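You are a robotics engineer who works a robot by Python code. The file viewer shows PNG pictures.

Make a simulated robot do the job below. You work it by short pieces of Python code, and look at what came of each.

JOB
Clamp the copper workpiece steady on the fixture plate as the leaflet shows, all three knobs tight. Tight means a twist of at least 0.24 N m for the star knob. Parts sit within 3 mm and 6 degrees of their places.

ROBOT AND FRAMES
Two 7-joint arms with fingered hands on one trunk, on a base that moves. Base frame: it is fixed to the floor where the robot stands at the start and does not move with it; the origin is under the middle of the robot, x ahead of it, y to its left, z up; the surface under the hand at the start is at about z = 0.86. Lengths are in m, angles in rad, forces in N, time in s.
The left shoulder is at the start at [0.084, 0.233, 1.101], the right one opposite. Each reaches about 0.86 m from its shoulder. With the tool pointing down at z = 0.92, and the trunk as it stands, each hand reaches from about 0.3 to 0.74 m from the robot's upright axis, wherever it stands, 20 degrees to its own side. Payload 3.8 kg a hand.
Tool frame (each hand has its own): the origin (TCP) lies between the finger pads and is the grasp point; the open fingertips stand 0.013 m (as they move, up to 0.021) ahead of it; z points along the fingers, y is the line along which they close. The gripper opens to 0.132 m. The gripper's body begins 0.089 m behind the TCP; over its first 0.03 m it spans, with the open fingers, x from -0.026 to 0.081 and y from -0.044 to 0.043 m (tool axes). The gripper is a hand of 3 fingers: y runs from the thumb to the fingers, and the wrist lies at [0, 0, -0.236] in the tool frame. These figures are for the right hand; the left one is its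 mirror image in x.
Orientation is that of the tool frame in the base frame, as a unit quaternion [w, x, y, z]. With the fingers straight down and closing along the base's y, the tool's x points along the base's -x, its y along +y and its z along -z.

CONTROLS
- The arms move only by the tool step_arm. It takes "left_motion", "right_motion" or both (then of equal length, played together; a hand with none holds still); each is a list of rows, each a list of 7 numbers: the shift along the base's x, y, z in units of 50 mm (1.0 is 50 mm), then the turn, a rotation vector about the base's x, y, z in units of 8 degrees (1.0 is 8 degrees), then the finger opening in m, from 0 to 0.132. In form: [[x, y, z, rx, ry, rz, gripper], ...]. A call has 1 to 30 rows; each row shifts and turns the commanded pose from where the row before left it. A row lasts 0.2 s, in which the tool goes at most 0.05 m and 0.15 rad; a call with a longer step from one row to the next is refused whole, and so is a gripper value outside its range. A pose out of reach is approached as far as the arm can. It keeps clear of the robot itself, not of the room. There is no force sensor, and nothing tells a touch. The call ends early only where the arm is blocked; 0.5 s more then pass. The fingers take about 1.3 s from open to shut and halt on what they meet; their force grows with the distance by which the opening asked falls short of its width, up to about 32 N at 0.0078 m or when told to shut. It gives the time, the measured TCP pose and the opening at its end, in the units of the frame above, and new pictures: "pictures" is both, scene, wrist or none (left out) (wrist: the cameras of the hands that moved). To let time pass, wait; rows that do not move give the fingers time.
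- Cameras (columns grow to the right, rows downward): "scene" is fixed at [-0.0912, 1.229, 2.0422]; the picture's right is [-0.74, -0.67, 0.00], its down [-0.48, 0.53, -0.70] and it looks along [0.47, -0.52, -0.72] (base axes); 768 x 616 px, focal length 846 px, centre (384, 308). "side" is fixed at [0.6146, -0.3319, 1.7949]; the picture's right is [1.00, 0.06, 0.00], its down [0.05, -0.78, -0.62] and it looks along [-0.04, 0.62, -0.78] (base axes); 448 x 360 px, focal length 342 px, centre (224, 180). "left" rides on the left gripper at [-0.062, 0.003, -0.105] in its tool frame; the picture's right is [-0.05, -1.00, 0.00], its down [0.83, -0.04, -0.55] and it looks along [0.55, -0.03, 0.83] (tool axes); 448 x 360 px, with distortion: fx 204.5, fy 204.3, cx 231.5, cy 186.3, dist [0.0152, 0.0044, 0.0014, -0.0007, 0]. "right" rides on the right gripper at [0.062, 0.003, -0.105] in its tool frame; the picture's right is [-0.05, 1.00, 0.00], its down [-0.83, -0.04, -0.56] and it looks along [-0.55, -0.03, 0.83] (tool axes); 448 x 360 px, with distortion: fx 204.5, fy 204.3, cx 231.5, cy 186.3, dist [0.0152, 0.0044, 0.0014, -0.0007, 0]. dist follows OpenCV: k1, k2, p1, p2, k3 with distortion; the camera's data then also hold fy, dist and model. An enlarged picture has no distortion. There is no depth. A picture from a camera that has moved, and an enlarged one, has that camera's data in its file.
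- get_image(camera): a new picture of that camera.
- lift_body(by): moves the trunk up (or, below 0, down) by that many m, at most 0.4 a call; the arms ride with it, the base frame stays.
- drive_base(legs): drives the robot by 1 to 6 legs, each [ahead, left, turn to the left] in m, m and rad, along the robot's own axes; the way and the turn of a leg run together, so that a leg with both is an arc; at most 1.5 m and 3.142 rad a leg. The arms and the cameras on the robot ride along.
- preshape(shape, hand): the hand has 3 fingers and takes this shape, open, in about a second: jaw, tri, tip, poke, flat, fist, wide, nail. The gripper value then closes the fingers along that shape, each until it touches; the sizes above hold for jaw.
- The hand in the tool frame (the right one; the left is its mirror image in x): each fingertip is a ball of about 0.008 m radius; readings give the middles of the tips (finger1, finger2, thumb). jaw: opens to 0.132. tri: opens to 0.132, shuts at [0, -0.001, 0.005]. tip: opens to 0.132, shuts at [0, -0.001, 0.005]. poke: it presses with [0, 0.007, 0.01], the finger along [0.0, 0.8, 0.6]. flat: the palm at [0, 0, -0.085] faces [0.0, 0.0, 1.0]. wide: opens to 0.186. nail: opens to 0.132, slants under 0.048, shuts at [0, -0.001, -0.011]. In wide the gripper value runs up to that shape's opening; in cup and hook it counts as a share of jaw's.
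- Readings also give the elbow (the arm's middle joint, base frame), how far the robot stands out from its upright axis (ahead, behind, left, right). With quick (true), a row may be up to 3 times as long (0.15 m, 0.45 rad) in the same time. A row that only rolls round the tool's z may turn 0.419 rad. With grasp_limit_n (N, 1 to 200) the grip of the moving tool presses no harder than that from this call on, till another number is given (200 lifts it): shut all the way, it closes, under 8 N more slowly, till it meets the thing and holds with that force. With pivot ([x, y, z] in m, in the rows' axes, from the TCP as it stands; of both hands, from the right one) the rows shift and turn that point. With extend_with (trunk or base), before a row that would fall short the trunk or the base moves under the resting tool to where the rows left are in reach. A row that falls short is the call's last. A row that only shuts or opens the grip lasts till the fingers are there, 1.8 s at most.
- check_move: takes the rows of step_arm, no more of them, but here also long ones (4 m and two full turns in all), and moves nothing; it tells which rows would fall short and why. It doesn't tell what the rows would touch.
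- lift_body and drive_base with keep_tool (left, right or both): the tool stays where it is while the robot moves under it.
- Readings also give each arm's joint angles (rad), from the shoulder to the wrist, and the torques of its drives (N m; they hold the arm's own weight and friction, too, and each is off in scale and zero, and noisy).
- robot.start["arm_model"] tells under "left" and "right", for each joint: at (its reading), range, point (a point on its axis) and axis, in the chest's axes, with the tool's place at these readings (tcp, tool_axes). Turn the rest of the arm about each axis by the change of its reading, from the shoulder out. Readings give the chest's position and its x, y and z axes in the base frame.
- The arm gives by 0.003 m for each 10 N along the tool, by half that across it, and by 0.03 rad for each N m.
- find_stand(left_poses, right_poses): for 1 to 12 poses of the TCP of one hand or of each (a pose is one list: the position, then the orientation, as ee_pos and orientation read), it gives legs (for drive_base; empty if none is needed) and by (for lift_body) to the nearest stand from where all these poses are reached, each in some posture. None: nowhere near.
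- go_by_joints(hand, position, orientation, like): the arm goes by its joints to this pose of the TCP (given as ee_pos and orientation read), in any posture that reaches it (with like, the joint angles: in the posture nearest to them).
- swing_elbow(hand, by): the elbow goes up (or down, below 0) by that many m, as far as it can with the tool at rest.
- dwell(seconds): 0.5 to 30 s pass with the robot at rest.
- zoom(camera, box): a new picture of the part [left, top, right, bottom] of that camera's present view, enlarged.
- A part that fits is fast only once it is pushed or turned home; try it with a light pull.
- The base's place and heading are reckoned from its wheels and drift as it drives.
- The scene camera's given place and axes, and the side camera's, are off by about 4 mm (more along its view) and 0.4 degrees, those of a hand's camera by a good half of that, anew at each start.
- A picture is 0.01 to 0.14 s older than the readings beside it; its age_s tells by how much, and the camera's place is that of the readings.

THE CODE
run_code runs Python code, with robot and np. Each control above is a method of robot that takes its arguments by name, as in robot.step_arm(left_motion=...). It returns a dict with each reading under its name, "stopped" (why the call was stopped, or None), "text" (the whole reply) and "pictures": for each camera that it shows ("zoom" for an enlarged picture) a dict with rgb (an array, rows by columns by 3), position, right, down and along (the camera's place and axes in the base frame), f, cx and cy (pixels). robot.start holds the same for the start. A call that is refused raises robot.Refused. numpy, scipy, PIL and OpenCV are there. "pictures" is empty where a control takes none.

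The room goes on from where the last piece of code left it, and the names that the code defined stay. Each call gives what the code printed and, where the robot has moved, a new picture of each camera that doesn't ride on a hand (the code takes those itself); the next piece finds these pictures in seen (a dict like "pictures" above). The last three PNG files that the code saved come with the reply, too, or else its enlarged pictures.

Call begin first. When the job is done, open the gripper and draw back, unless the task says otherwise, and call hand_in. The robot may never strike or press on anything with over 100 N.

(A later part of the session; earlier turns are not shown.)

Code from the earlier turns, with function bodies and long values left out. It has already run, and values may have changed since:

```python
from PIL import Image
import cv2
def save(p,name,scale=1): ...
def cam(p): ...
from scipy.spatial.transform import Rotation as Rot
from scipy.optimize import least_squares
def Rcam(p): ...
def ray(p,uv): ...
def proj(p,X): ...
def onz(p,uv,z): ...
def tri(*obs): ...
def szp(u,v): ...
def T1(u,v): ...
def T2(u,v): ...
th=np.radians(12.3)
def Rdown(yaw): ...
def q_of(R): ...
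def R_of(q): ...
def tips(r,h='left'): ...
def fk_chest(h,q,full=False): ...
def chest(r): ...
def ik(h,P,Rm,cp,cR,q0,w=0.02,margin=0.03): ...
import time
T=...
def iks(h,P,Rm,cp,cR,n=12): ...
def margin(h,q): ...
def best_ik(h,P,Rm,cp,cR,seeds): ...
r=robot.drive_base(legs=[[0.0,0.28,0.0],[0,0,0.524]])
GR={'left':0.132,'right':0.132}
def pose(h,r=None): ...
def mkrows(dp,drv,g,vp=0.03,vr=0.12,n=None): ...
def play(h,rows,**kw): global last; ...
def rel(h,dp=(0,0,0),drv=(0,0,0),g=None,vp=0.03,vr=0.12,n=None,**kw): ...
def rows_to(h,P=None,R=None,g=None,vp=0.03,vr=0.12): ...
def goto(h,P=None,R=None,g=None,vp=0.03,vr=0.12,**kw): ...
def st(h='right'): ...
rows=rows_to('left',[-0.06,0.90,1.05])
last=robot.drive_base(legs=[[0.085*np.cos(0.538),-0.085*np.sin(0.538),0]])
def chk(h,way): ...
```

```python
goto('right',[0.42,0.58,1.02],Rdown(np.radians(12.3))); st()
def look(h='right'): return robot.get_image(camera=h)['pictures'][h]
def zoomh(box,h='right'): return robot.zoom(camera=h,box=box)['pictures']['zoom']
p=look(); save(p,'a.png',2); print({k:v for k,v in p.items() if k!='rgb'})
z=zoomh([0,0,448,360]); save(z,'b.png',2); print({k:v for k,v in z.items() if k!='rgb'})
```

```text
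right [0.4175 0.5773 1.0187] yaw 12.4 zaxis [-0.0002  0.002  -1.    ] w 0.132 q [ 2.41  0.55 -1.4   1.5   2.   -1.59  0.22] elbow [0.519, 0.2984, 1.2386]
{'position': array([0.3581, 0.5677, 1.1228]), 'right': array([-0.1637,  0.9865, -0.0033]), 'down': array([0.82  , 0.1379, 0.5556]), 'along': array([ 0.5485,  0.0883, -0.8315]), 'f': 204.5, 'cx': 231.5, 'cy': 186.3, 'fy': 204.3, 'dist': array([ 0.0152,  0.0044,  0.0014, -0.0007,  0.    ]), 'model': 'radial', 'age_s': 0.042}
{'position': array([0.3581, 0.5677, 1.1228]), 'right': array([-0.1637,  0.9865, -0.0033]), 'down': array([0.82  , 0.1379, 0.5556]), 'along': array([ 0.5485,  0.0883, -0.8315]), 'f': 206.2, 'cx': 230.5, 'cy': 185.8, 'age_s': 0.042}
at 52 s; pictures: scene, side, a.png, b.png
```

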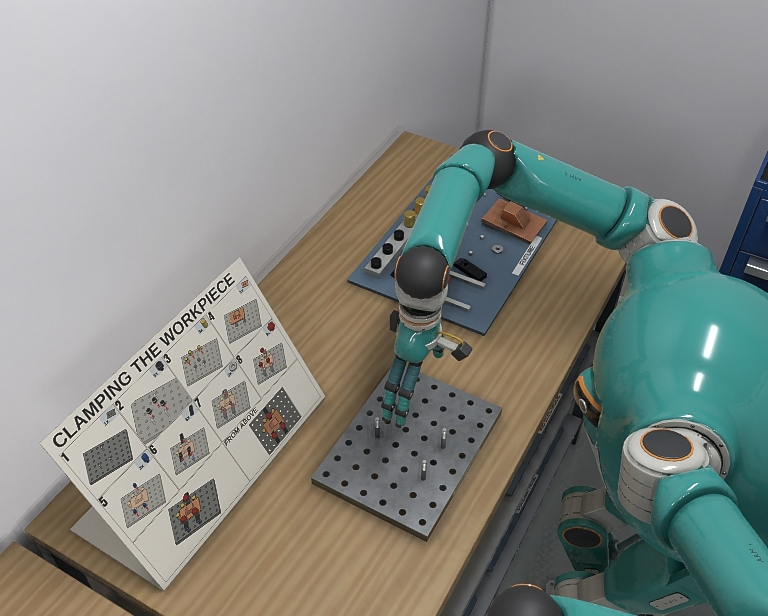

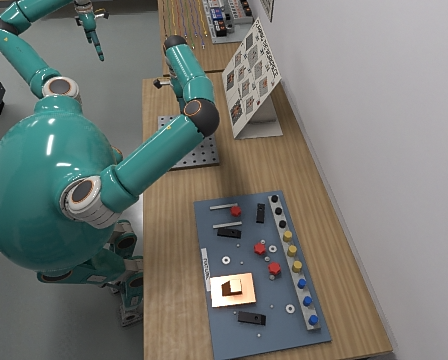

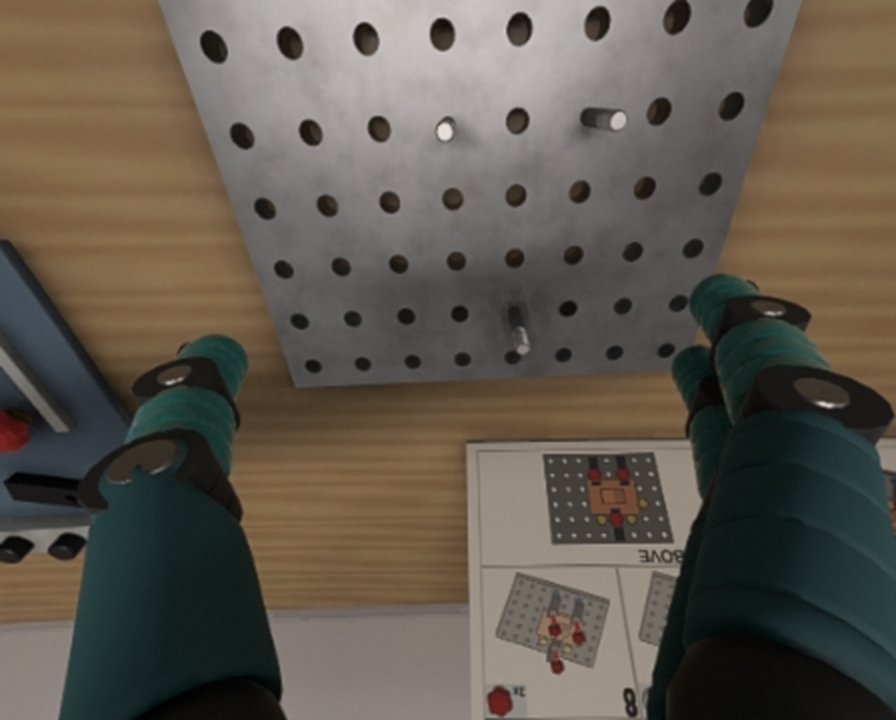

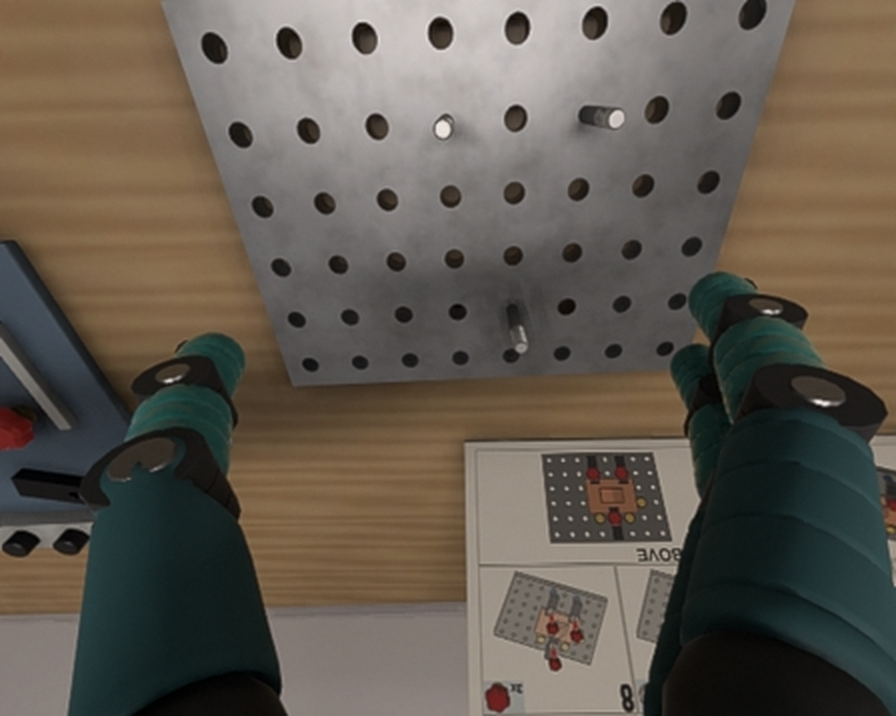

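```python
from scipy.ndimage import map_coordinates, gaussian_filter
PITCH=0.035
def hole(c,r,z=0.0): return np.array([(2-r)*PITCH,(4-c)*PITCH,z])
STUDS=[(4,2),(3,5),(5,5)]
OCC=set(STUDS)
def mkT(R,t):
    T=np.eye(4); T[:3,:3]=R; T[:3,3]=t; return T
inv=np.linalg.inv
def ap(T,X): return np.asarray(X,float)@T[:3,:3].T+T[:3,3]
def v2T(v): return mkT(Rot.from_rotvec(v[3:6]).as_matrix(),v[:3])
def T2v(T): return np.r_[T[:3,3],Rot.from_matrix(T[:3,:3]).as_rotvec()]
def camT(p): return mkT(Rcam(p).T,np.array(p['position']))   # base<-cam
def pix(im,Xc):
    Xc=np.asarray(Xc); return Xc[...,:2]/Xc[...,2:]*im['f']+[im['cx']-0.5,im['cy']-0.5]
def sample(view,Xc,ch=None):
    sh=Xc.shape[:-1]; Xc=Xc.reshape(-1,3); out=np.full((len(Xc),3),np.nan)
    for im in sorted(view,key=lambda m:m['f']):
        uv=pix(im,Xc); h,w=im['rgb'].shape[:2]
        ok=(Xc[:,2]>0)&(uv[:,0]>1)&(uv[:,0]<w-2)&(uv[:,1]>1)&(uv[:,1]<h-2)
        if '_f' not in im: im['_f']=im['rgb'].astype(np.float32)
        for k in range(3): out[ok,k]=map_coordinates(im['_f'][...,k],[uv[ok,1],uv[ok,0]],order=1)
    out=out.reshape(*sh,3)
    return out
def ortho(view,Tco,ctr,half,res=0.0002):
    # picture from above of the plane z=ctr[2] in object frame; up=+x, left=+y
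    hx,hy=(half,half) if np.isscalar(half) else half
    a=np.arange(hx,-hx-1e-9,-res); b=np.arange(hy,-hy-1e-9,-res)
    A,B=np.meshgrid(a,b,indexing='ij'); X=np.stack([A+ctr[0],B+ctr[1],0*A+ctr[2]],-1)
    return np.nan_to_num(sample(view,ap(Tco,X))).astype(np.uint8)
def fit_circle(P,r0=None,tol=0.0003):
    c=P.mean(0); x=np.r_[c,np.linalg.norm(P-c,axis=1).mean()]
    f=(lambda x:np.linalg.norm(P-x[:2],axis=1)-x[2]) if r0 is None else (lambda x:np.r_[np.linalg.norm(P-x[:2],axis=1)-r0,0.01*(x[2]-r0)])
    s=least_squares(f,x,loss='cauchy',f_scale=tol/2,x_scale=1e-3); e=f(s.x)[:len(P)]
    return s.x,np.abs(e)<tol
def find_hole(view,Tco,X,rad=0.006,span=0.002,sign=1,N=48):
    ang=np.arange(N)*2*np.pi/N; rr=np.arange(rad-span,rad+span,0.0001)
    D=np.stack([np.cos(ang),np.sin(ang),0*ang],-1)
    g=sample(view,ap(Tco,X+D[:,None,:]*rr[None,:,None])).mean(-1)
    if np.isnan(g).any(): return None
    g=gaussian_filter(g,(0,2),mode='nearest'); d=sign*np.gradient(g,axis=1); k=d[:,1:-1].argmax(1)+1; i=np.arange(N)
    y0,y1,y2=d[i,k-1],d[i,k],d[i,k+1]; kk=k+np.clip(0.5*(y0-y2)/(y0-2*y1+y2-1e-9),-1,1)
    P=X[:2]+D[:,:2]*(rr[0]+kk*0.0001)[:,None]; ok=y1>0.5
    if ok.sum()<N*0.6: return None
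    x,inl=fit_circle(P[ok])
    return x,inl.sum()/N
def plate_pose(view,Tco,coarse=True,verbose=False,maxd=0.2):
    Tco=Tco.copy()
    hs=[(c,r) for c in range(1,9) for r in range(1,7) if (c,r) not in OCC]
    if coarse:
        ang=np.arange(12)*np.pi/6; D=np.stack([np.cos(ang),np.sin(ang),0*ang],-1); Hs=np.array([hole(*h) for h in hs])
        best=(-1e9,)
        for step,n in ((0.002,7),(0.0007,3)):
            c0=np.zeros(3) if len(best)==1 else best[1]
            for dx in np.arange(-n,n+1)*step:
                for dy in np.arange(-n,n+1)*step:
                    d=c0+[dx,dy,0]; X=Hs[:,None,:]+d
                    gi=sample(view,ap(Tco,X+D*0.0042)).mean(-1); go=sample(view,ap(Tco,X+D*0.0078)).mean(-1)
                    s=np.nansum(np.clip(go-gi,-30,30))
                    if s>best[0]: best=(s,d)
        Tco=Tco@mkT(np.eye(3),best[1])
    for span in (0.003,0.0015,0.001):
        obs=[];Xs=[];rad=[];used=[]
        for h in hs:
            X=hole(*h); f=find_hole(view,Tco,X,span=span)
            if f is None or f[1]<0.7 or abs(f[0][2]-0.006)>0.0006: continue
            pc=ap(Tco,[f[0][0],f[0][1],0]); obs.append(pc[:2]/pc[2]); Xs.append(X); rad.append(f[0][2]); used.append(h)
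        obs=np.array(obs);Xs=np.array(Xs)
        if len(Xs)<4: print('too few holes',len(Xs)); return None,None
        def res(v):
            pc=ap(Tco@v2T(v),Xs); return ((pc[:,:2]/pc[:,2:]-obs)*1000).ravel()
        s=least_squares(res,np.zeros(6),loss='soft_l1',f_scale=0.5,x_scale=[1e-3]*3+[1e-2]*3); Tco=Tco@v2T(s.x)
    info=dict(n=len(Xs),rms=round(float(np.sqrt((s.fun**2).mean())),3),rad=round(float(np.median(rad)),5),used=used,obs=obs,Xs=Xs)
    if verbose: print('holes',info['n'],'rms mrad',info['rms'],'r',info['rad'])
    return Tco,info
def view(h='right',boxes=([0,0,448,360],[0,0,224,180],[224,0,448,180],[112,0,336,180],[112,100,336,280])):
    return [zoomh(list(b),h) for b in boxes]
Tbp=mkT(Rot.from_euler('z',th).as_matrix(),[0.4684,0.6164,0.881])
t0=time.time(); vw=view(); print(time.time()-t0)
Tcp,info=plate_pose(vw,inv(camT(vw[0]))@Tbp,verbose=True); print(time.time()-t0)
print(T2v(camT(vw[0])@Tcp))
Image.fromarray(ortho(vw,Tcp,hole(4.5,3.5),(0.11,0.145),0.0003)).save('a.png')
```

```text
2.995284080505371
holes 43 rms mrad 0.167 r 0.00585
4.185833692550659
[ 0.4656  0.618   0.8799 -0.006   0.0016  0.2158]
at 52 s; pictures: a.png
```

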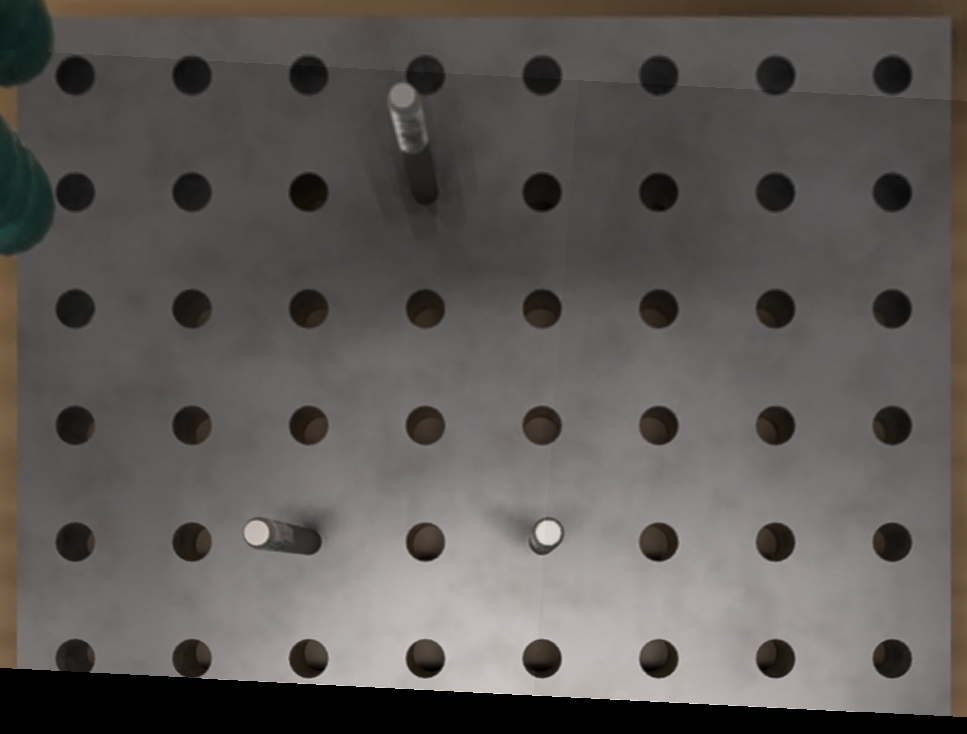

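```python
def toolT(h='right',r=None):
    p,R=pose(h,r); return mkT(R.as_matrix(),p)
cal=[dict(tool=toolT(),cam=camT(vw[0]),Tcp=Tcp,q=last['right_joint angles'],cmd=None)]
Tbp=camT(vw[0])@Tcp
Pc=np.array([0.42,0.58,1.02]); Rc=Rdown(np.radians(12.3))
way=[((0.43,0.59,0.98),12.3,0,0),((0.43,0.59,0.98),60,0,0),((0.43,0.59,1.0),110,0,0),((0.43,0.59,0.98),-35,0,0),((0.43,0.59,1.0),-80,0,0),((0.41,0.59,0.98),-130,0,0),((0.43,0.58,1.0),-40,12,0),((0.43,0.58,1.0),12,-12,0),((0.43,0.58,1.0),12,0,15),((0.43,0.58,1.0),12,0,-10),((0.45,0.62,0.97),12,0,0),((0.40,0.55,0.97),12,0,0)]
for P,yaw,rx,ry in way:
    Rn=Rot.from_euler('xy',[rx,ry],degrees=True)*Rdown(np.radians(yaw))
    rows=mkrows(np.array(P)-Pc,(Rn*Rc.inv()).as_rotvec(),0.132)
    c=robot.check_move(right_motion=rows)['text']
    if not c.startswith('every'): print('skip',P,yaw,c); continue
    play('right',rows); Pc=np.array(P); Rc=Rn
    v=view(); T_,i_=plate_pose(v,inv(camT(v[0]))@Tbp)
    if T_ is None: continue
    cal.append(dict(tool=toolT(),cam=camT(v[0]),Tcp=T_,q=last['right_joint angles'],cmd=mkT(Rc.as_matrix(),Pc)))
    print(yaw,i_['n'],i_['rms'],'read-cmd',pose('right')[0]-Pc,(pose('right')[1]*Rc.inv()).as_rotvec(),'plate',T2v(camT(v[0])@T_),np.round(last['right_joint angles'],2))
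```

```text
12.3 35 0.164 read-cmd [-0.001  -0.0007 -0.0005] [0.002  0.0002 0.0018] plate [ 0.4634  0.6198  0.88   -0.0036  0.003   0.2153] [ 2.34  0.52 -1.43  1.48  1.93 -1.54  0.2 ]
60 38 0.181 read-cmd [-0.0004  0.0003 -0.0004] [0.0007 0.0027 0.0028] plate [ 0.4641  0.6199  0.8802 -0.0039 -0.0016  0.2161] [ 2.29  0.51 -1.34  1.48  1.87 -1.6  -0.61]
110 38 0.166 read-cmd [-0.0015  0.0004  0.    ] [ 0.0023  0.0033 -0.0037] plate [ 0.4639  0.6209  0.8804 -0.0015 -0.0019  0.2139] [ 2.29  0.5  -1.26  1.45  1.86 -1.68 -1.48]
-35 36 0.148 read-cmd [-0.0011 -0.0005 -0.0011] [ 0.0007 -0.0044 -0.0004] plate [ 0.4634  0.6181  0.8791 -0.0033  0.0033  0.2142] [ 2.42  0.52 -1.54  1.48  2.01 -1.46  1.  ]
-80 35 0.155 read-cmd [-0.0011 -0.0008 -0.0004] [-0.0054 -0.0033 -0.0032] plate [0.4628 0.6189 0.8802 0.0013 0.0049 0.2162] [ 2.52  0.53 -1.62  1.45  2.13 -1.43  1.73]
-130 37 0.153 read-cmd [-0.0006 -0.0004 -0.0005] [-0.008   0.0029 -0.0009] plate [0.4616 0.6209 0.8814 0.005  0.002  0.2161] [ 2.62  0.49 -1.78  1.5   2.24 -1.29  2.59]
-40 38 0.149 read-cmd [-0.0023  0.0003 -0.0014] [-0.0073 -0.0011  0.0005] plate [ 0.4637  0.6184  0.8797 -0.0012  0.0043  0.2159] [ 2.47  0.7  -1.54  1.72  1.96 -1.26  1.17]
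12 36 0.175 read-cmd [-0.0015 -0.0001 -0.0015] [ 0.0021 -0.0012  0.0042] plate [ 0.4642  0.6195  0.8808 -0.003   0.0021  0.2153] [ 2.42  0.4  -1.48  1.25  2.06 -1.75  0.11]
12 44 0.153 read-cmd [-0.0017  0.001  -0.0007] [0.0027 0.0006 0.0004] plate [ 0.4646  0.6201  0.881  -0.0027  0.0011  0.2164] [ 2.27  0.58 -1.36  1.39  2.12 -1.56  0.07]
12 33 0.112 read-cmd [-0.0015 -0.0002 -0.001 ] [ 0.0027 -0.0043 -0.0001] plate [ 0.4638  0.6196  0.8808 -0.0038  0.0024  0.2136] [ 2.47  0.52 -1.5   1.56  1.89 -1.55  0.3 ]
12 32 0.161 read-cmd [-0.0037  0.001  -0.0003] [-0.0038 -0.0024  0.001 ] plate [ 0.4647  0.6185  0.88   -0.0034  0.0007  0.2158] [ 2.34  0.43 -1.47  1.29  1.93 -1.54  0.09]
12 40 0.175 read-cmd [-0.0022  0.0011 -0.0011] [ 0.0006 -0.006   0.001 ] plate [ 0.464   0.6188  0.8799 -0.0046  0.0026  0.214 ] [ 2.36  0.59 -1.44  1.72  1.94 -1.47  0.36]
at 75 s; pictures: scene, side, 197_zoom.png, 198_zoom.png, 199_zoom.png
```

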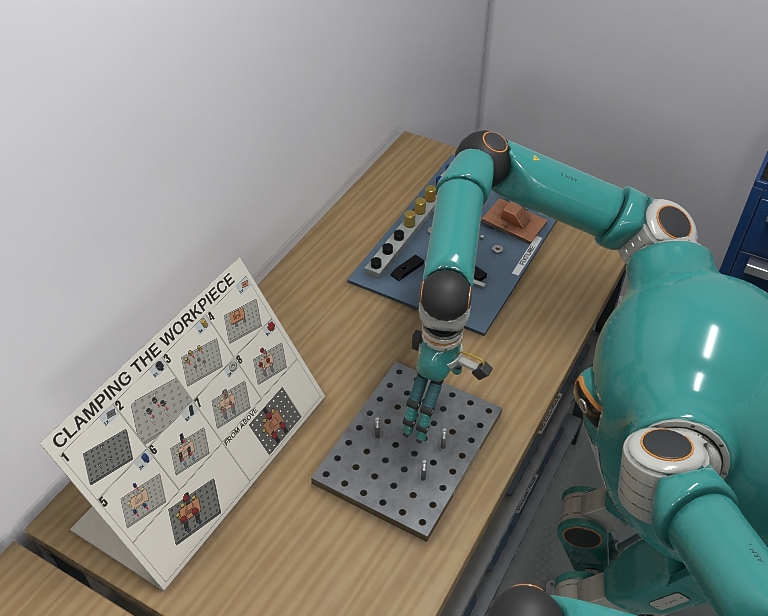

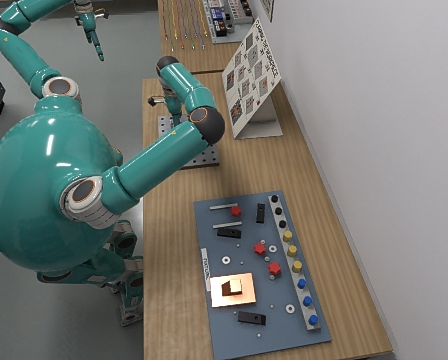

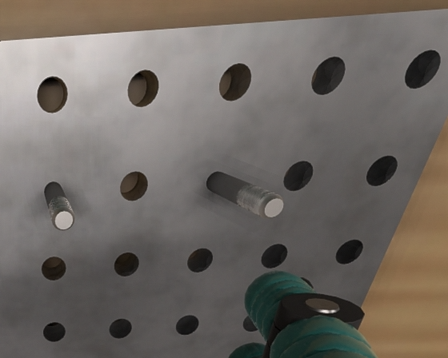

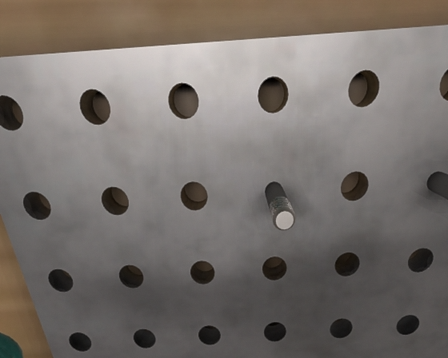

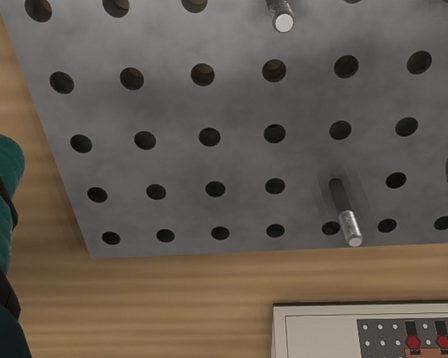

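```python
def nopic(): Image.new('RGB',(8,8)).save('a.png')
Tg=np.mean([T2v(inv(c['tool'])@c['cam']) for c in cal],0); print('given',Tg, np.std([T2v(inv(c['tool'])@c['cam']) for c in cal],0))
Ttg=v2T(Tg)
def solve(kind):
    cs=[c for c in cal if c['cmd'] is not None]
    def res(x):
        Ttc=Ttg@v2T(x[:6]); Tb=mkT(Rot.from_euler('z',x[9]).as_matrix(),x[6:9]); out=[]
        for c in cs:
            Tt=c['cam']@inv(Ttg) if kind=='read' else c['cmd']
            Tv=Tb@inv(c['Tcp'])@inv(Ttc)
            out+=list((Tv[:3,3]-Tt[:3,3])*1000)+list(Rot.from_matrix(Tv[:3,:3]@Tt[:3,:3].T).as_rotvec()*300)
        return np.array(out)
    s=least_squares(res,np.r_[np.zeros(6),0.464,0.619,0.88,0.215],x_scale=1e-3)
    print(kind,s.x,'\n',s.fun.reshape(-1,6).std(0))
    if kind=='read': print(s.fun.reshape(-1,6).round(1))
    return Ttg@v2T(s.x[:6]),mkT(Rot.from_euler('z',s.x[9]).as_matrix(),s.x[6:9])
Ttc2,_=solve('cmd'); Ttc,Tbp=solve('read'); print(Ttc,Ttc2,sep='\n')
print('TCP in cam',inv(Ttc)[:3,3],inv(Ttc2)[:3,3],inv(Ttg)[:3,3])
nopic()
```

```text
given [ 0.062   0.0035 -0.1043 -0.4517 -0.4771  1.5708] [0.0009 0.001  0.0009 0.0018 0.0019 0.0015]
cmd [ 0.     -0.0029  0.0017 -0.0051  0.0033  0.0046  0.4652  0.6194  0.8784  0.2129] 
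 [0.4736 0.565  0.5108 0.5967 0.6607 0.485 ]
read [ 0.0003 -0.0018  0.0007 -0.0018  0.0014  0.0047  0.4634  0.6199  0.879   0.2121] 
 [0.3508 0.4701 0.5863 0.2174 0.2613 0.2448]
[[ 0.7 -0.6  0.3 -0.1 -0.4 -0. ]
 [ 0.4  0.3  0.3  0.  -0.1 -0.3]
 [-0.1 -0.1  0.1  0.2 -0.6  0.4]
 [ 0.1  0.5  1.1  0.5  0.3  0.3]
 [-0.5  0.2  0.1  0.2 -0.3 -0.3]
 [ 0.4 -0.6 -1.  -0.2 -0.3 -0.3]
 [-0.6  0.1  0.3  0.  -0.3 -0. ]
 [-0.1  0.  -0.5 -0.2  0.  -0.1]
 [-0.1 -0.7 -1.  -0.1  0.1 -0.1]
 [ 0.1 -0.4 -0.4 -0.2 -0.2  0.3]
 [-0.3  0.8  0.5 -0.2  0.3 -0.2]
 [ 0.1  0.5  0.1  0.2 -0.3  0.4]]
[[-0.055  -0.8292 -0.5563  0.0631]
 [ 0.9985 -0.0473 -0.0282  0.0038]
 [-0.0029 -0.557   0.8305 -0.1027]
 [ 0.      0.      0.      1.    ]]
[[-0.0538 -0.8274 -0.5591  0.0634]
 [ 0.9985 -0.0471 -0.0265  0.0036]
 [-0.0044 -0.5597  0.8287 -0.1012]
 [ 0.      0.      0.      1.    ]]
TCP in cam [-0.0007 -0.0047  0.1205] [-0.0006 -0.004   0.1194] [-0.0002 -0.0063  0.1212]
at 75 s; pictures: a.png
```

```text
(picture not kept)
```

```python
Ttc=Ttg@v2T(np.array([0.0002,-0.0020,0.0009,-0.0022,0.0016,0.0047]))
CMD={'right':[Pc.copy(),Rc]}
def Tbc(v): return camT(v[0] if isinstance(v,list) else v)@inv(Ttg)@Ttc
def mv(P=None,yaw=None,g=None,R=None,vp=0.03,vr=0.12,h='right',check=True,**kw):
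    p,r0=CMD[h]
    P=p if P is None else np.array(P,float)
    if R is None: R=r0 if yaw is None else Rdown(np.radians(yaw))
    rows=mkrows(P-p,(R*r0.inv()).as_rotvec(),GR[h] if g is None else g,vp,vr)
    if check and (np.linalg.norm(P-p)>0.03 or (R*r0.inv()).magnitude()>0.1):
        c=robot.check_move(**{h+'_motion':mkrows(P-p,(R*r0.inv()).as_rotvec(),rows[0][6],n=min(30,len(rows)))})['text']
        if not c.startswith('every'): raise RuntimeError(c)
    play(h,rows,**kw); CMD[h]=[P.copy(),R]
    if last['stopped']:
        CMD[h]=list(pose(h)); raise RuntimeError('stopped '+str(last['stopped']))
def dmv(d,h='right',**kw): mv(CMD[h][0]+np.array(d,float),h=h,**kw)
def grip(g,h='right',n=2,**kw): play(h,[[0,0,0,0,0,0,g]]*n,**kw)
mv([0.45,0.5,1.0]); mv([0.74,0.27,0.98],12.3,g=0.08); st()
vA=view(); 
Image.fromarray(ortho(vA,inv(Tbc(vA)),[0.71,0.26,0.9025],0.11,0.00025)).save('a.png')
save(vA[0],'b.png',2)
```

```text
right [0.7366 0.2699 0.9788] yaw 12.1 zaxis [-0.0002  0.002  -1.    ] w 0.0788 q [ 2.09  1.42 -1.45  1.51  1.84 -1.64 -0.7 ] elbow [0.572, 0.0228, 1.187]
at 79 s; pictures: scene, side, a.png, b.png
```

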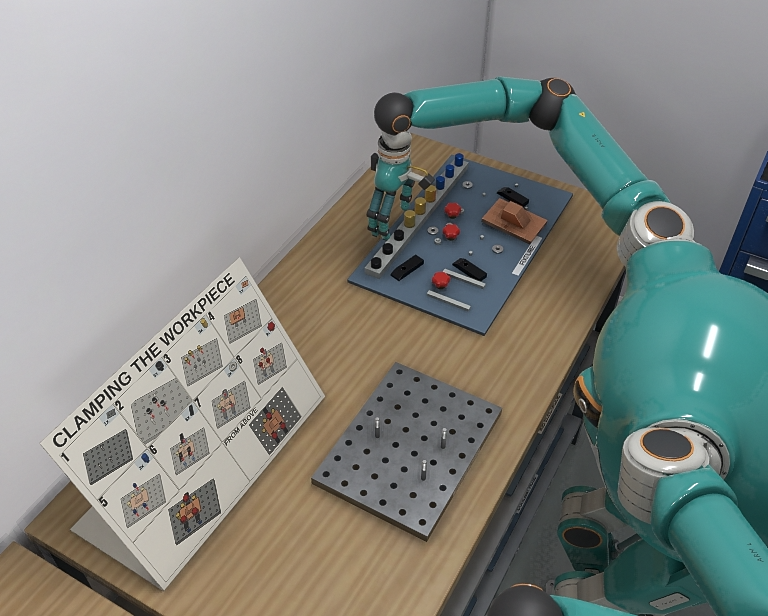

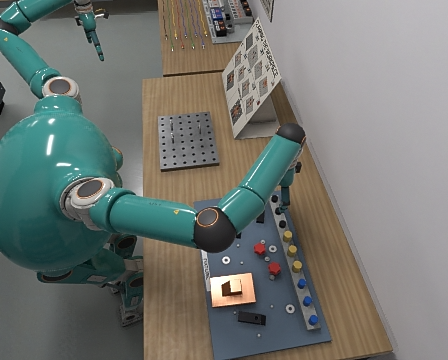

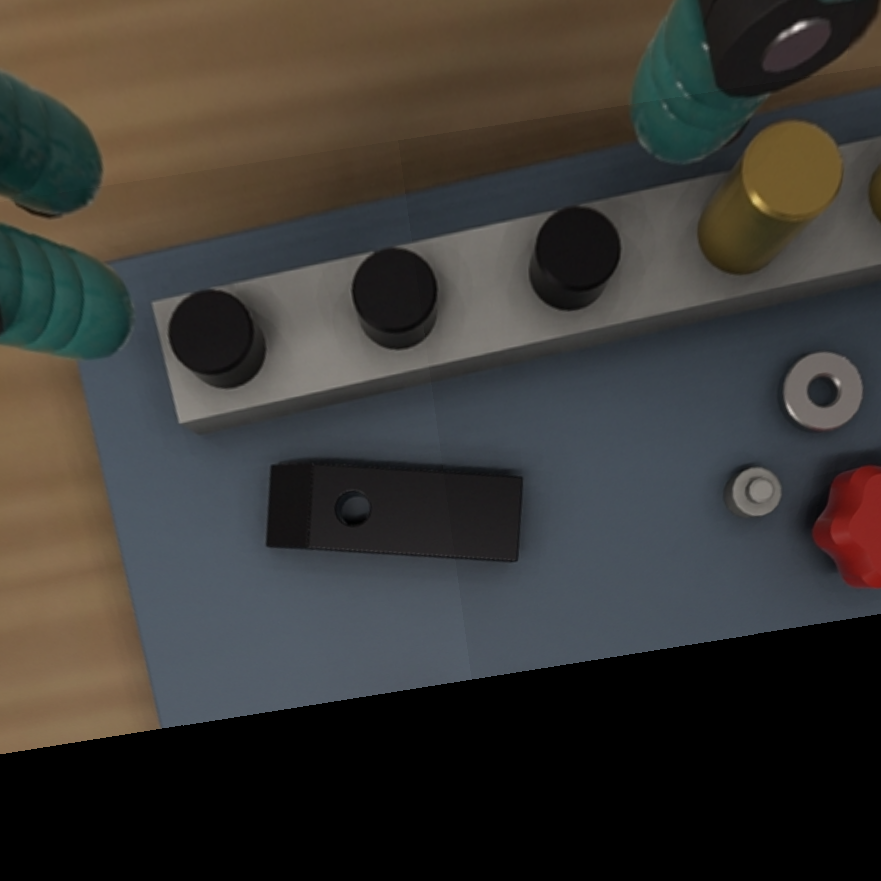

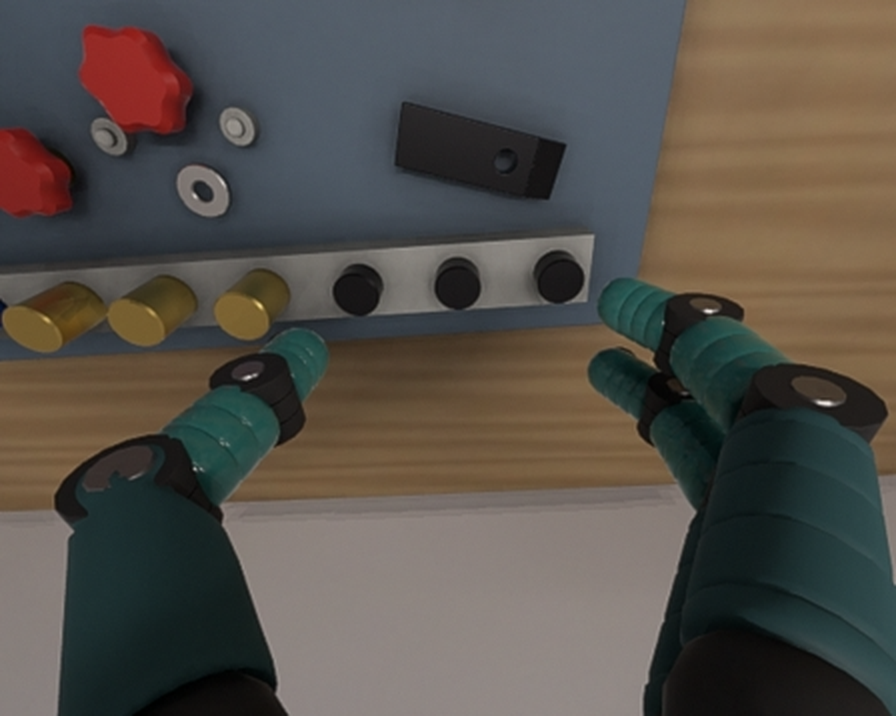

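```python
ANG=np.arange(90)*2*np.pi/90; CIRC=np.stack([np.cos(ANG),np.sin(ANG),0*ANG],-1)
def rings(rs): return np.vstack([CIRC*r+[0,0,z] for z,r in rs])
from scipy.spatial import ConvexHull
def nproj(T,X): c=ap(T,X); return c[:,:2]/c[:,2:]
def hull_samples(uv,K=80):
    h=uv[ConvexHull(uv).vertices]; h2=np.roll(h,-1,0); L=np.linalg.norm(h2-h,axis=1); cs=np.r_[0,np.cumsum(L)]
    s=(np.arange(K)+0.5)*cs[-1]/K; i=np.searchsorted(cs,s)-1; t=(h2-h)[i]/L[i,None]
    return h[i]+t*(s-cs[i])[:,None],np.stack([t[:,1],-t[:,0]],-1)
def edge_search(v,p,n,span,mask=None,thr=3):
    fmax=max(m['f'] for m in v); step=0.5/fmax; k=int(max(4,span/step)); s=np.arange(-k-3,k+4)*step
    q=p[:,None,:]+n[:,None,:]*s[None,:,None]; c=sample(v,np.concatenate([q,np.ones(q.shape[:2]+(1,))],-1))
    bad=np.isnan(c).any((1,2)); c=np.sqrt(np.nan_to_num(c)+4)*16
    c=gaussian_filter(c,(0,1.2,0),mode='nearest'); d=np.linalg.norm(np.gradient(c,axis=1),axis=2)
    w=np.exp(-0.5*(s/(1.2*k*step))**2); j=(d*w)[:,3:-3].argmax(1)+3; i=np.arange(len(p))
    y0,y1,y2=d[i,j-1],d[i,j],d[i,j+1]; off=np.clip(0.5*(y0-y2)/(y0-2*y1+y2-1e-9),-1,1)
    ok=~bad&(y1>thr)&(y1>=y0)&(y1>=y2)
    if mask is not None: ok&=mask(c,j)
    return p+n*(s[j]+off*step)[:,None],ok
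def teal(rgb): return (rgb[...,1]>rgb[...,0]*1.18)&(rgb[...,1]>rgb[...,2]*0.95)
def noteal(c,j):
    i=np.arange(len(c)); return ~teal(c[i,np.maximum(j-6,0)])&~teal(c[i,np.minimum(j+6,c.shape[1]-1)])
def fit_sil(views,model,x0,sig,spans=(0.003,0.0015,0.0007,0.0005),sel=None,draw=None,K=80,mask=noteal):
    # views: [(view,T cam<-frame)]; model(x)-> list of convex point sets; sig: prior sd
    x=np.array(x0,float); x0=x.copy(); sig=np.array(sig,float)
    for sp in spans:
        obs=[]
        for vi,(v,T) in enumerate(views):
            for mi,X in enumerate(model(x)):
                dist=ap(T,X)[:,2].mean(); p,n=hull_samples(nproj(T,X),K); e,ok=edge_search(v,p,n,sp/dist,mask)
                if sel is not None: ok&=sel(vi,mi,p,n)
                obs.append((vi,mi,e[ok],n[ok],dist))
        def res(x):
            M=model(x); out=[]
            for vi,mi,e,n,dist in obs:
                uv=nproj(views[vi][1],M[mi]); out.append(((n@uv.T).max(1)-(n*e).sum(1))*dist*1000)
            return np.concatenate(out+[(x-x0)/sig*0.15])
        s=least_squares(res,x,loss='cauchy',f_scale=max(0.12,sp*150),x_scale=1e-3); x=s.x
    e=s.fun[:-len(x)]; inl=np.abs(e)<0.25
    if draw: 
        ims=[]
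        for vi,(v,T) in enumerate(views):
            uvs=[nproj(T,X) for X in model(x)]; al=np.vstack(uvs); c=(al.max(0)+al.min(0))/2; hw=(al.max(0)-al.min(0)).max()*0.8
            N=360; g=np.linspace(-hw,hw,N); A,B=np.meshgrid(g+c[0],g+c[1]); im=np.nan_to_num(sample(v,np.stack([A,B,0*A+1],-1)))
            im=(255*(im/255)**0.7).astype(np.uint8).copy()
            for uv in uvs:
                for q in hull_samples(uv,60)[0]: cv2.circle(im,tuple(np.round((q-c+hw)/(2*hw)*(N-1)).astype(int).tolist()),1,(255,255,0),-1)
            ims.append(im)
        DRAW.append(np.hstack(ims))
    return x,(int(inl.sum()),len(e),round(float(np.sqrt((e[inl]**2).mean())),3))
DRAW=[]
def showdraw(name='a.png',cols=1):
    w=max(d.shape[1] for d in DRAW); h=max(d.shape[0] for d in DRAW); ds=[np.pad(d,((0,h-d.shape[0]),(0,w-d.shape[1]),(0,0))) for d in DRAW]
    while len(ds)%cols: ds.append(ds[0]*0)
    Image.fromarray(np.vstack([np.hstack(ds[i:i+cols]) for i in range(0,len(ds),cols)])).save(name); DRAW.clear()
def cyl(x,ch=0.001): # x,y,ztop,r,h
    return [rings([(0,x[3]-ch),(-ch,x[3]),(-x[4],x[3])])+x[:3]]
mv([0.76,0.2,0.98],102.3,g=0.1); vB=view()
mv([0.76,0.2,0.98],-77.7+0.5*0 if False else 12.3); mv([0.76,0.22,0.98],-60); vC=view(); st()
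VS=[(v,inv(Tbc(v))) for v in (vA,vB,vC)]
PIN={}
for n,x0 in [('blk2',[0.747,0.2715,0.898,0.0105,0.014]),('blk3',[0.758,0.2245,0.898,0.0105,0.014]),('gold1',[0.768,0.178,0.915,0.012,0.03])]:
    x,i_=fit_sil(VS,cyl,x0,[0.01]*5,spans=(0.004,0.003,0.002,0.001),draw=True); print(n,x,i_); PIN[n]=x
showdraw()
```

```text
right [0.7581 0.2186 0.9788] yaw -59.9 zaxis [ 0.0045 -0.0003 -1.    ] w 0.0979 q [ 2.12  1.51 -1.54  1.47  1.85 -1.62  0.42] elbow [0.5616, -0.0043, 1.193]
blk2 [0.7495 0.273  0.899  0.0108 0.0137] (138, 190, 0.123)
blk3 [0.7599 0.2258 0.899  0.011  0.0134] (106, 190, 0.115)
gold1 [0.7704 0.1787 0.9158 0.0119 0.0297] (94, 181, 0.132)
at 88 s; pictures: scene, side, a.png
```

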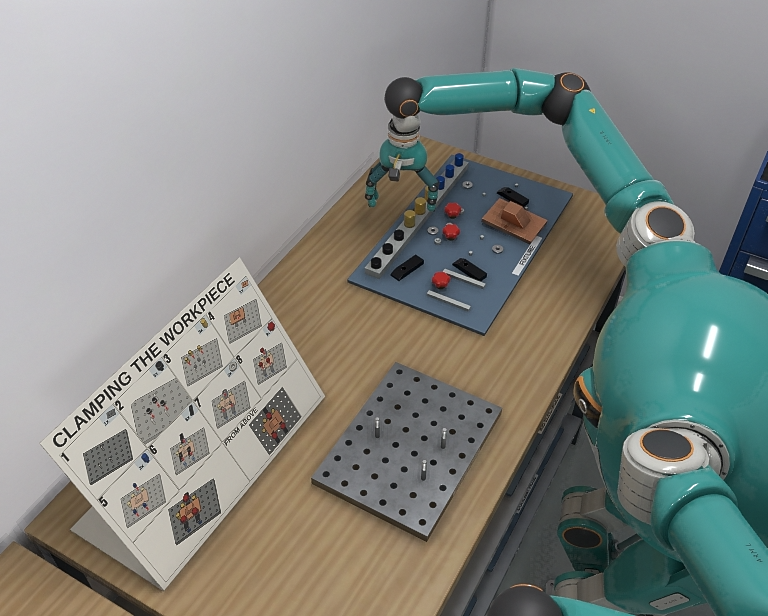

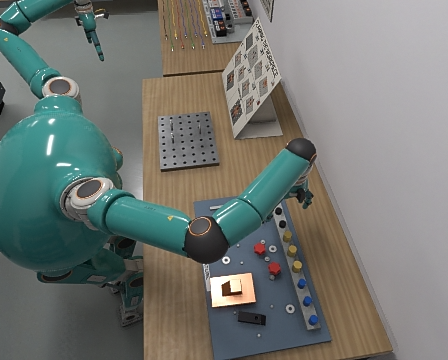

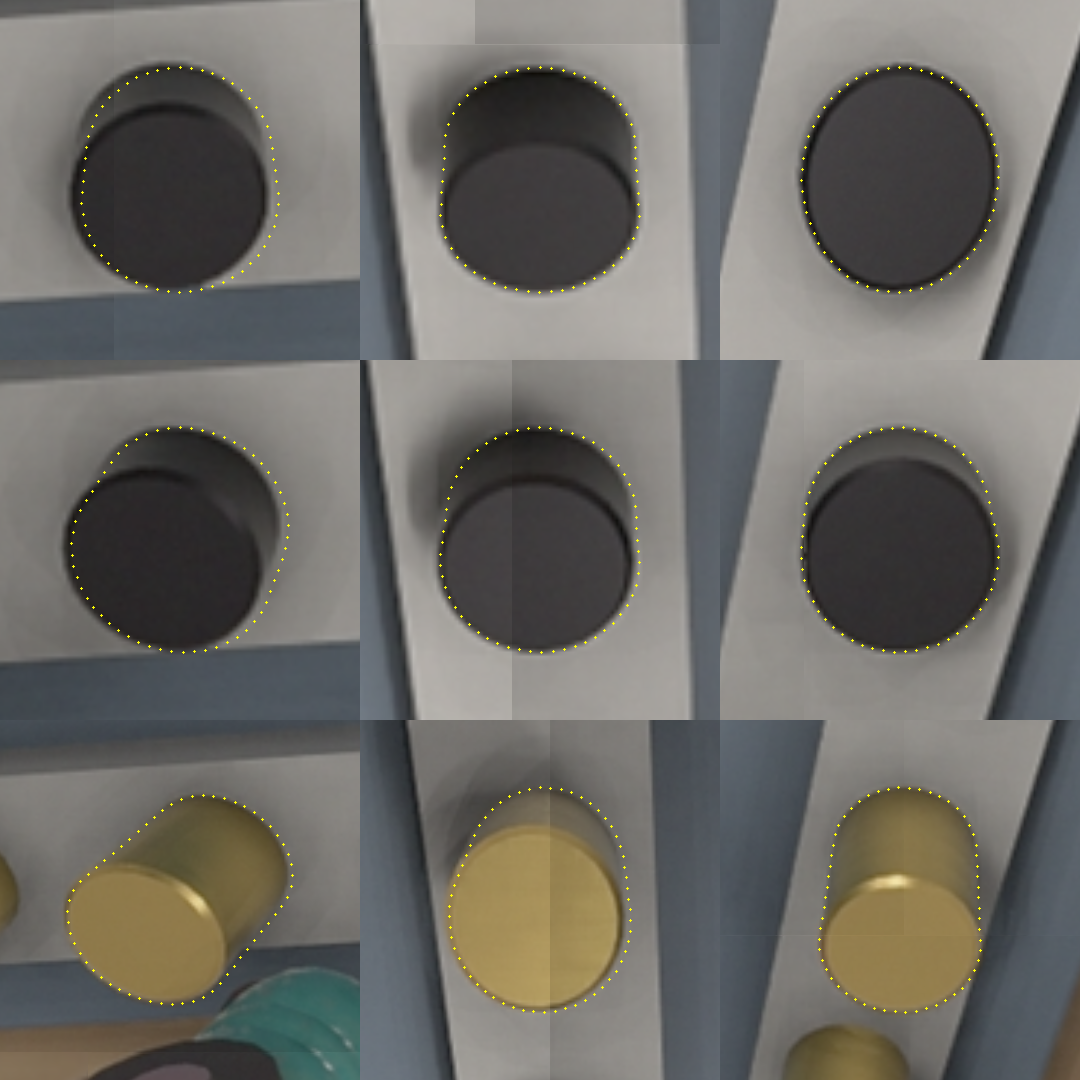

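```python
RAW=look()
def zoom_at(Xc,half_m,h='right',minw=75):
    K=np.array([[RAW['f'],0,RAW['cx']],[0,RAW['fy'],RAW['cy']],[0,0,1]])
    Xc=np.array(Xc,float); uv=cv2.projectPoints(Xc[None],np.zeros(3),np.zeros(3),K,np.array(RAW['dist']))[0][0,0]
    hh=max(minw/2*0.8036,half_m/Xc[2]*205); hw=hh/0.8036; hh=min(hh,180);hw=min(hw,224)
    u=np.clip(uv[0],hw,448-hw); v=np.clip(uv[1],hh,360-hh)
    return [zoomh([int(u-hw),int(v-hh),int(u+hw),int(v+hh)],h)]
def Tbt(v): return camT(v[0])@inv(Ttg)
Tct=inv(Ttc)
SZ={'blk':(0.011,0.014),'gold':(0.012,0.030),'blue':(0.010,0.024)}
def locate_pin(kind,P,draw=True,zs=0.0002):
    v=zoom_at(ap(Tct@inv(toolT()),np.array(P)-[0,0,SZ[kind][1]/2]),0.03)
    T=inv(Tbc(v))
    x,i_=fit_sil([(v,T)],cyl,list(P)+list(SZ[kind]),[0.01,0.01,zs,0.0003,0.0003],spans=(0.003,0.002,0.001,0.0006),draw=draw)
    Tt=Tbt(v)
    return x,i_,Tt
def center_on(P,Tt,off):
    # base-frame xy shift that brings the tool point off=(x,y), taken down the tool's axis, over P
    d=P[:3]-ap(Tt,[off[0],off[1],0]); return d
step=np.array([-0.2130,0.9770,0])*0.048
PIN['blk1']=PIN['blk2'].copy(); PIN['blk1'][:3]+=step
mv([*PIN['blk1'][:2],0.96],-77.7,g=0.05); mv([*PIN['blk1'][:2],0.925]); st()
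for k in range(2):
    x,i_,Tt=locate_pin('blk',PIN['blk1'][:3]); d=center_on(x,Tt,(0,0.0015)); print(x,i_,d)
    dmv([d[0],d[1],0])
save(look(),'b.png',2); showdraw(cols=2)
```

```text
right [0.7365 0.3192 0.9249] yaw -77.7 zaxis [ 0.0075 -0.0035 -1.    ] w 0.0506 q [ 2.06  1.29 -1.55  1.47  1.82 -1.5   0.93] elbow [0.5867, 0.0625, 1.1735]
[0.7388 0.3188 0.899  0.011  0.014 ] (76, 78, 0.049) [ 0.0001 -0.0017 -0.0253]
[0.739  0.3192 0.899  0.0111 0.014 ] (77, 79, 0.055) [ 0.0001 -0.0006 -0.0261]
at 91 s; pictures: scene, side, b.png, a.png
```

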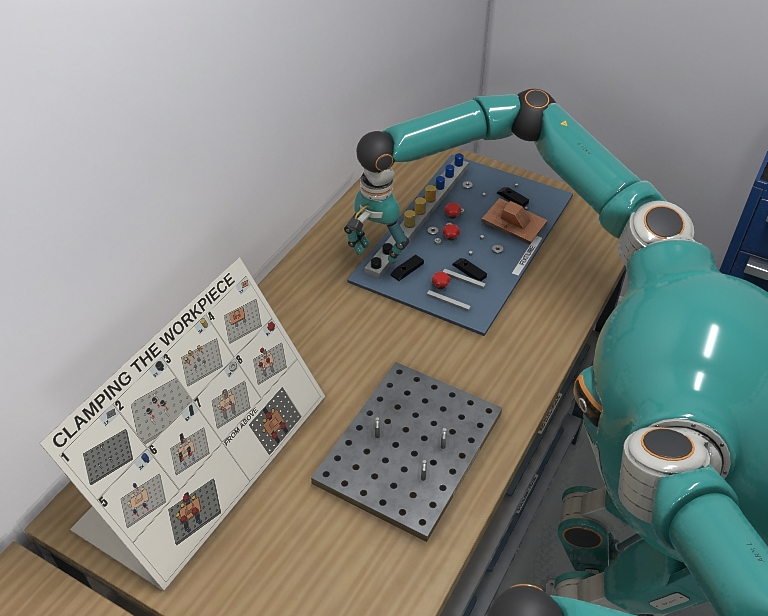

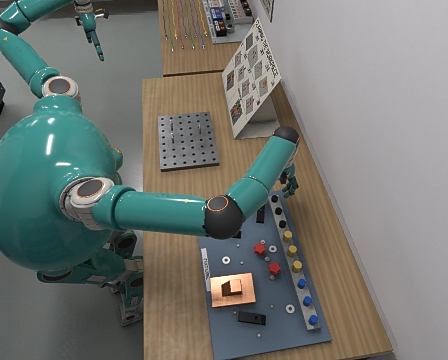

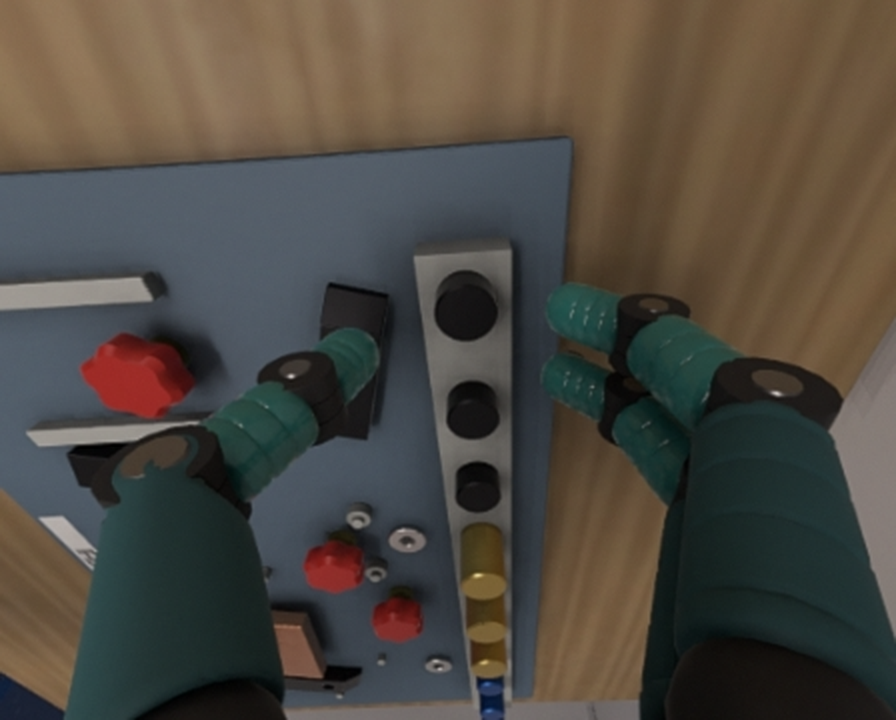

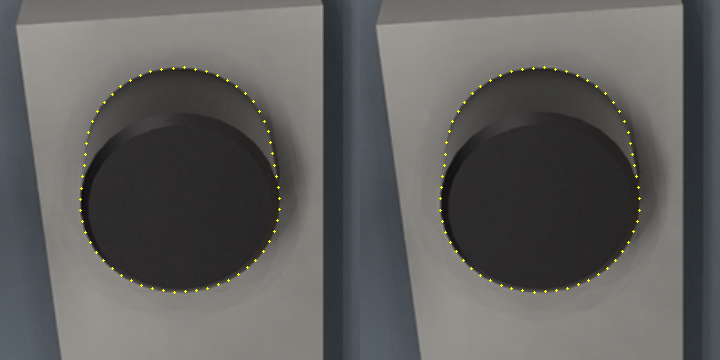

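```python
dmv([0,0,-0.0245],g=0.04,vp=0.01); st()
x,i_,Tt=locate_pin('blk',PIN['blk1'][:3]); d=center_on(x,Tt,(0,0.0015)); print(x,i_,d, 'in tool',ap(inv(Tt),x[:3]))
if np.hypot(*d[:2])>0.0004: dmv([d[0],d[1],0])
grip(0.0,grasp_limit_n=8); st(); print(tips(last,'right'))
x,i_,Tt=locate_pin('blk',PIN['blk1'][:3]); print(x,i_,'in tool',ap(inv(Tt),x[:3]))
showdraw(cols=2)
zs_=robot.zoom(camera='scene',box=[320,200,448,303])['pictures']['zoom']; save(zs_,'b.png')
```

```text
right [0.7374 0.3181 0.9001] yaw -77.7 zaxis [ 0.0075 -0.0035 -1.    ] w 0.0386 q [ 2.01  1.28 -1.55  1.48  1.8  -1.45  0.93] elbow [0.5861, 0.0603, 1.1649]
[0.7394 0.3187 0.899  0.0111 0.0139] (74, 77, 0.051) [-0.0008 -0.     -0.0007] in tool [0.0002 0.0007 0.0007]
right [0.7386 0.3173 0.9002] yaw -77.8 zaxis [ 0.0075 -0.0035 -1.    ] w 0.0168 q [ 2.01  1.29 -1.55  1.48  1.79 -1.45  0.94] elbow [0.5865, 0.059, 1.1634]
[[ 0.0119  0.0187  0.0062]
 [-0.0123  0.0138  0.0041]
 [ 0.0002 -0.0145  0.0029]]
[0.74   0.3203 0.899  0.0111 0.014 ] (37, 45, 0.08) in tool [0.0007 0.0024 0.0001]
at 95 s; pictures: scene, side, a.png, b.png
```

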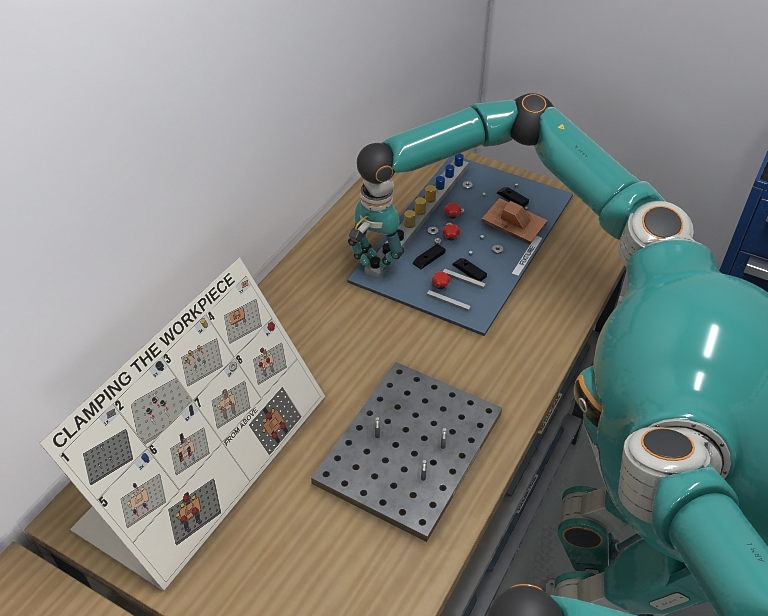

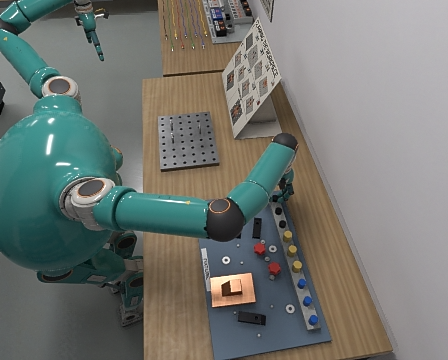

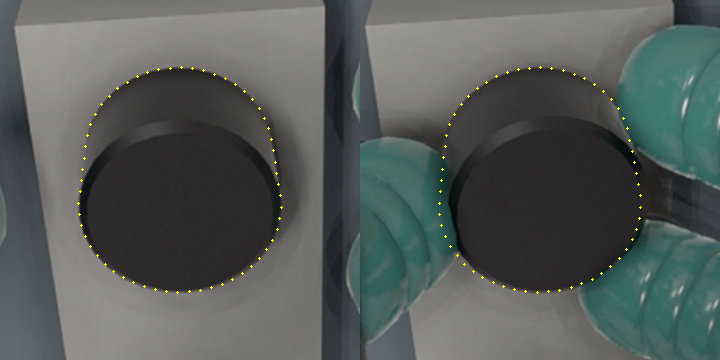

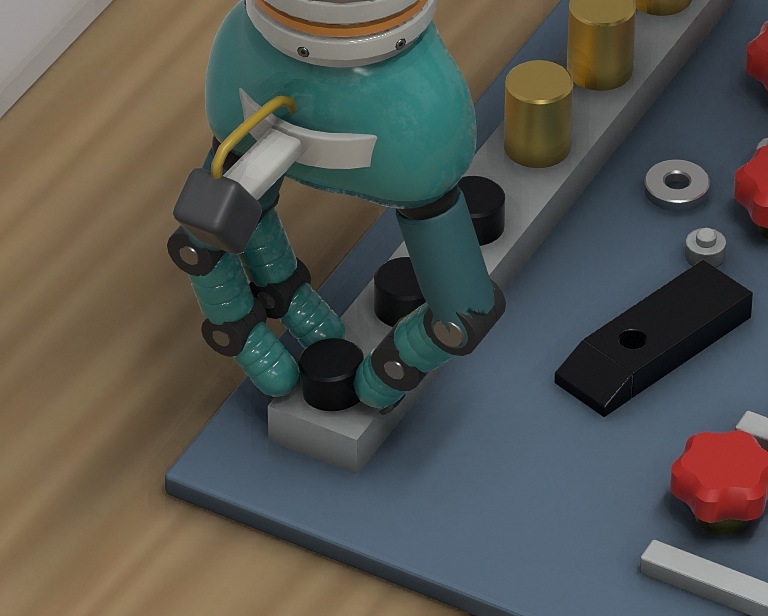

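```python
import glob,os
fs=sorted(glob.glob('*_zoom.png'))[-5:]; print(fs)
ims=[np.array(Image.open(f).convert('RGB')) for f in fs[1:4]]
Image.fromarray(np.hstack(ims)).save('a.png')
save(look(),'b.png',2)
zs_=robot.zoom(camera='scene',box=[350,235,414,287])['pictures']['zoom']; save(zs_,'c.png')
print(last['text'])
```

```text
[]
Traceback (most recent call last):
  File "code28", line 5, in <module>
    Image.fromarray(np.hstack(ims)).save('a.png')
                    ~~~~~~~~~^^^^^
ValueError: need at least one array to concatenate
at 95 s; pictures: none, as the robot has not moved
```

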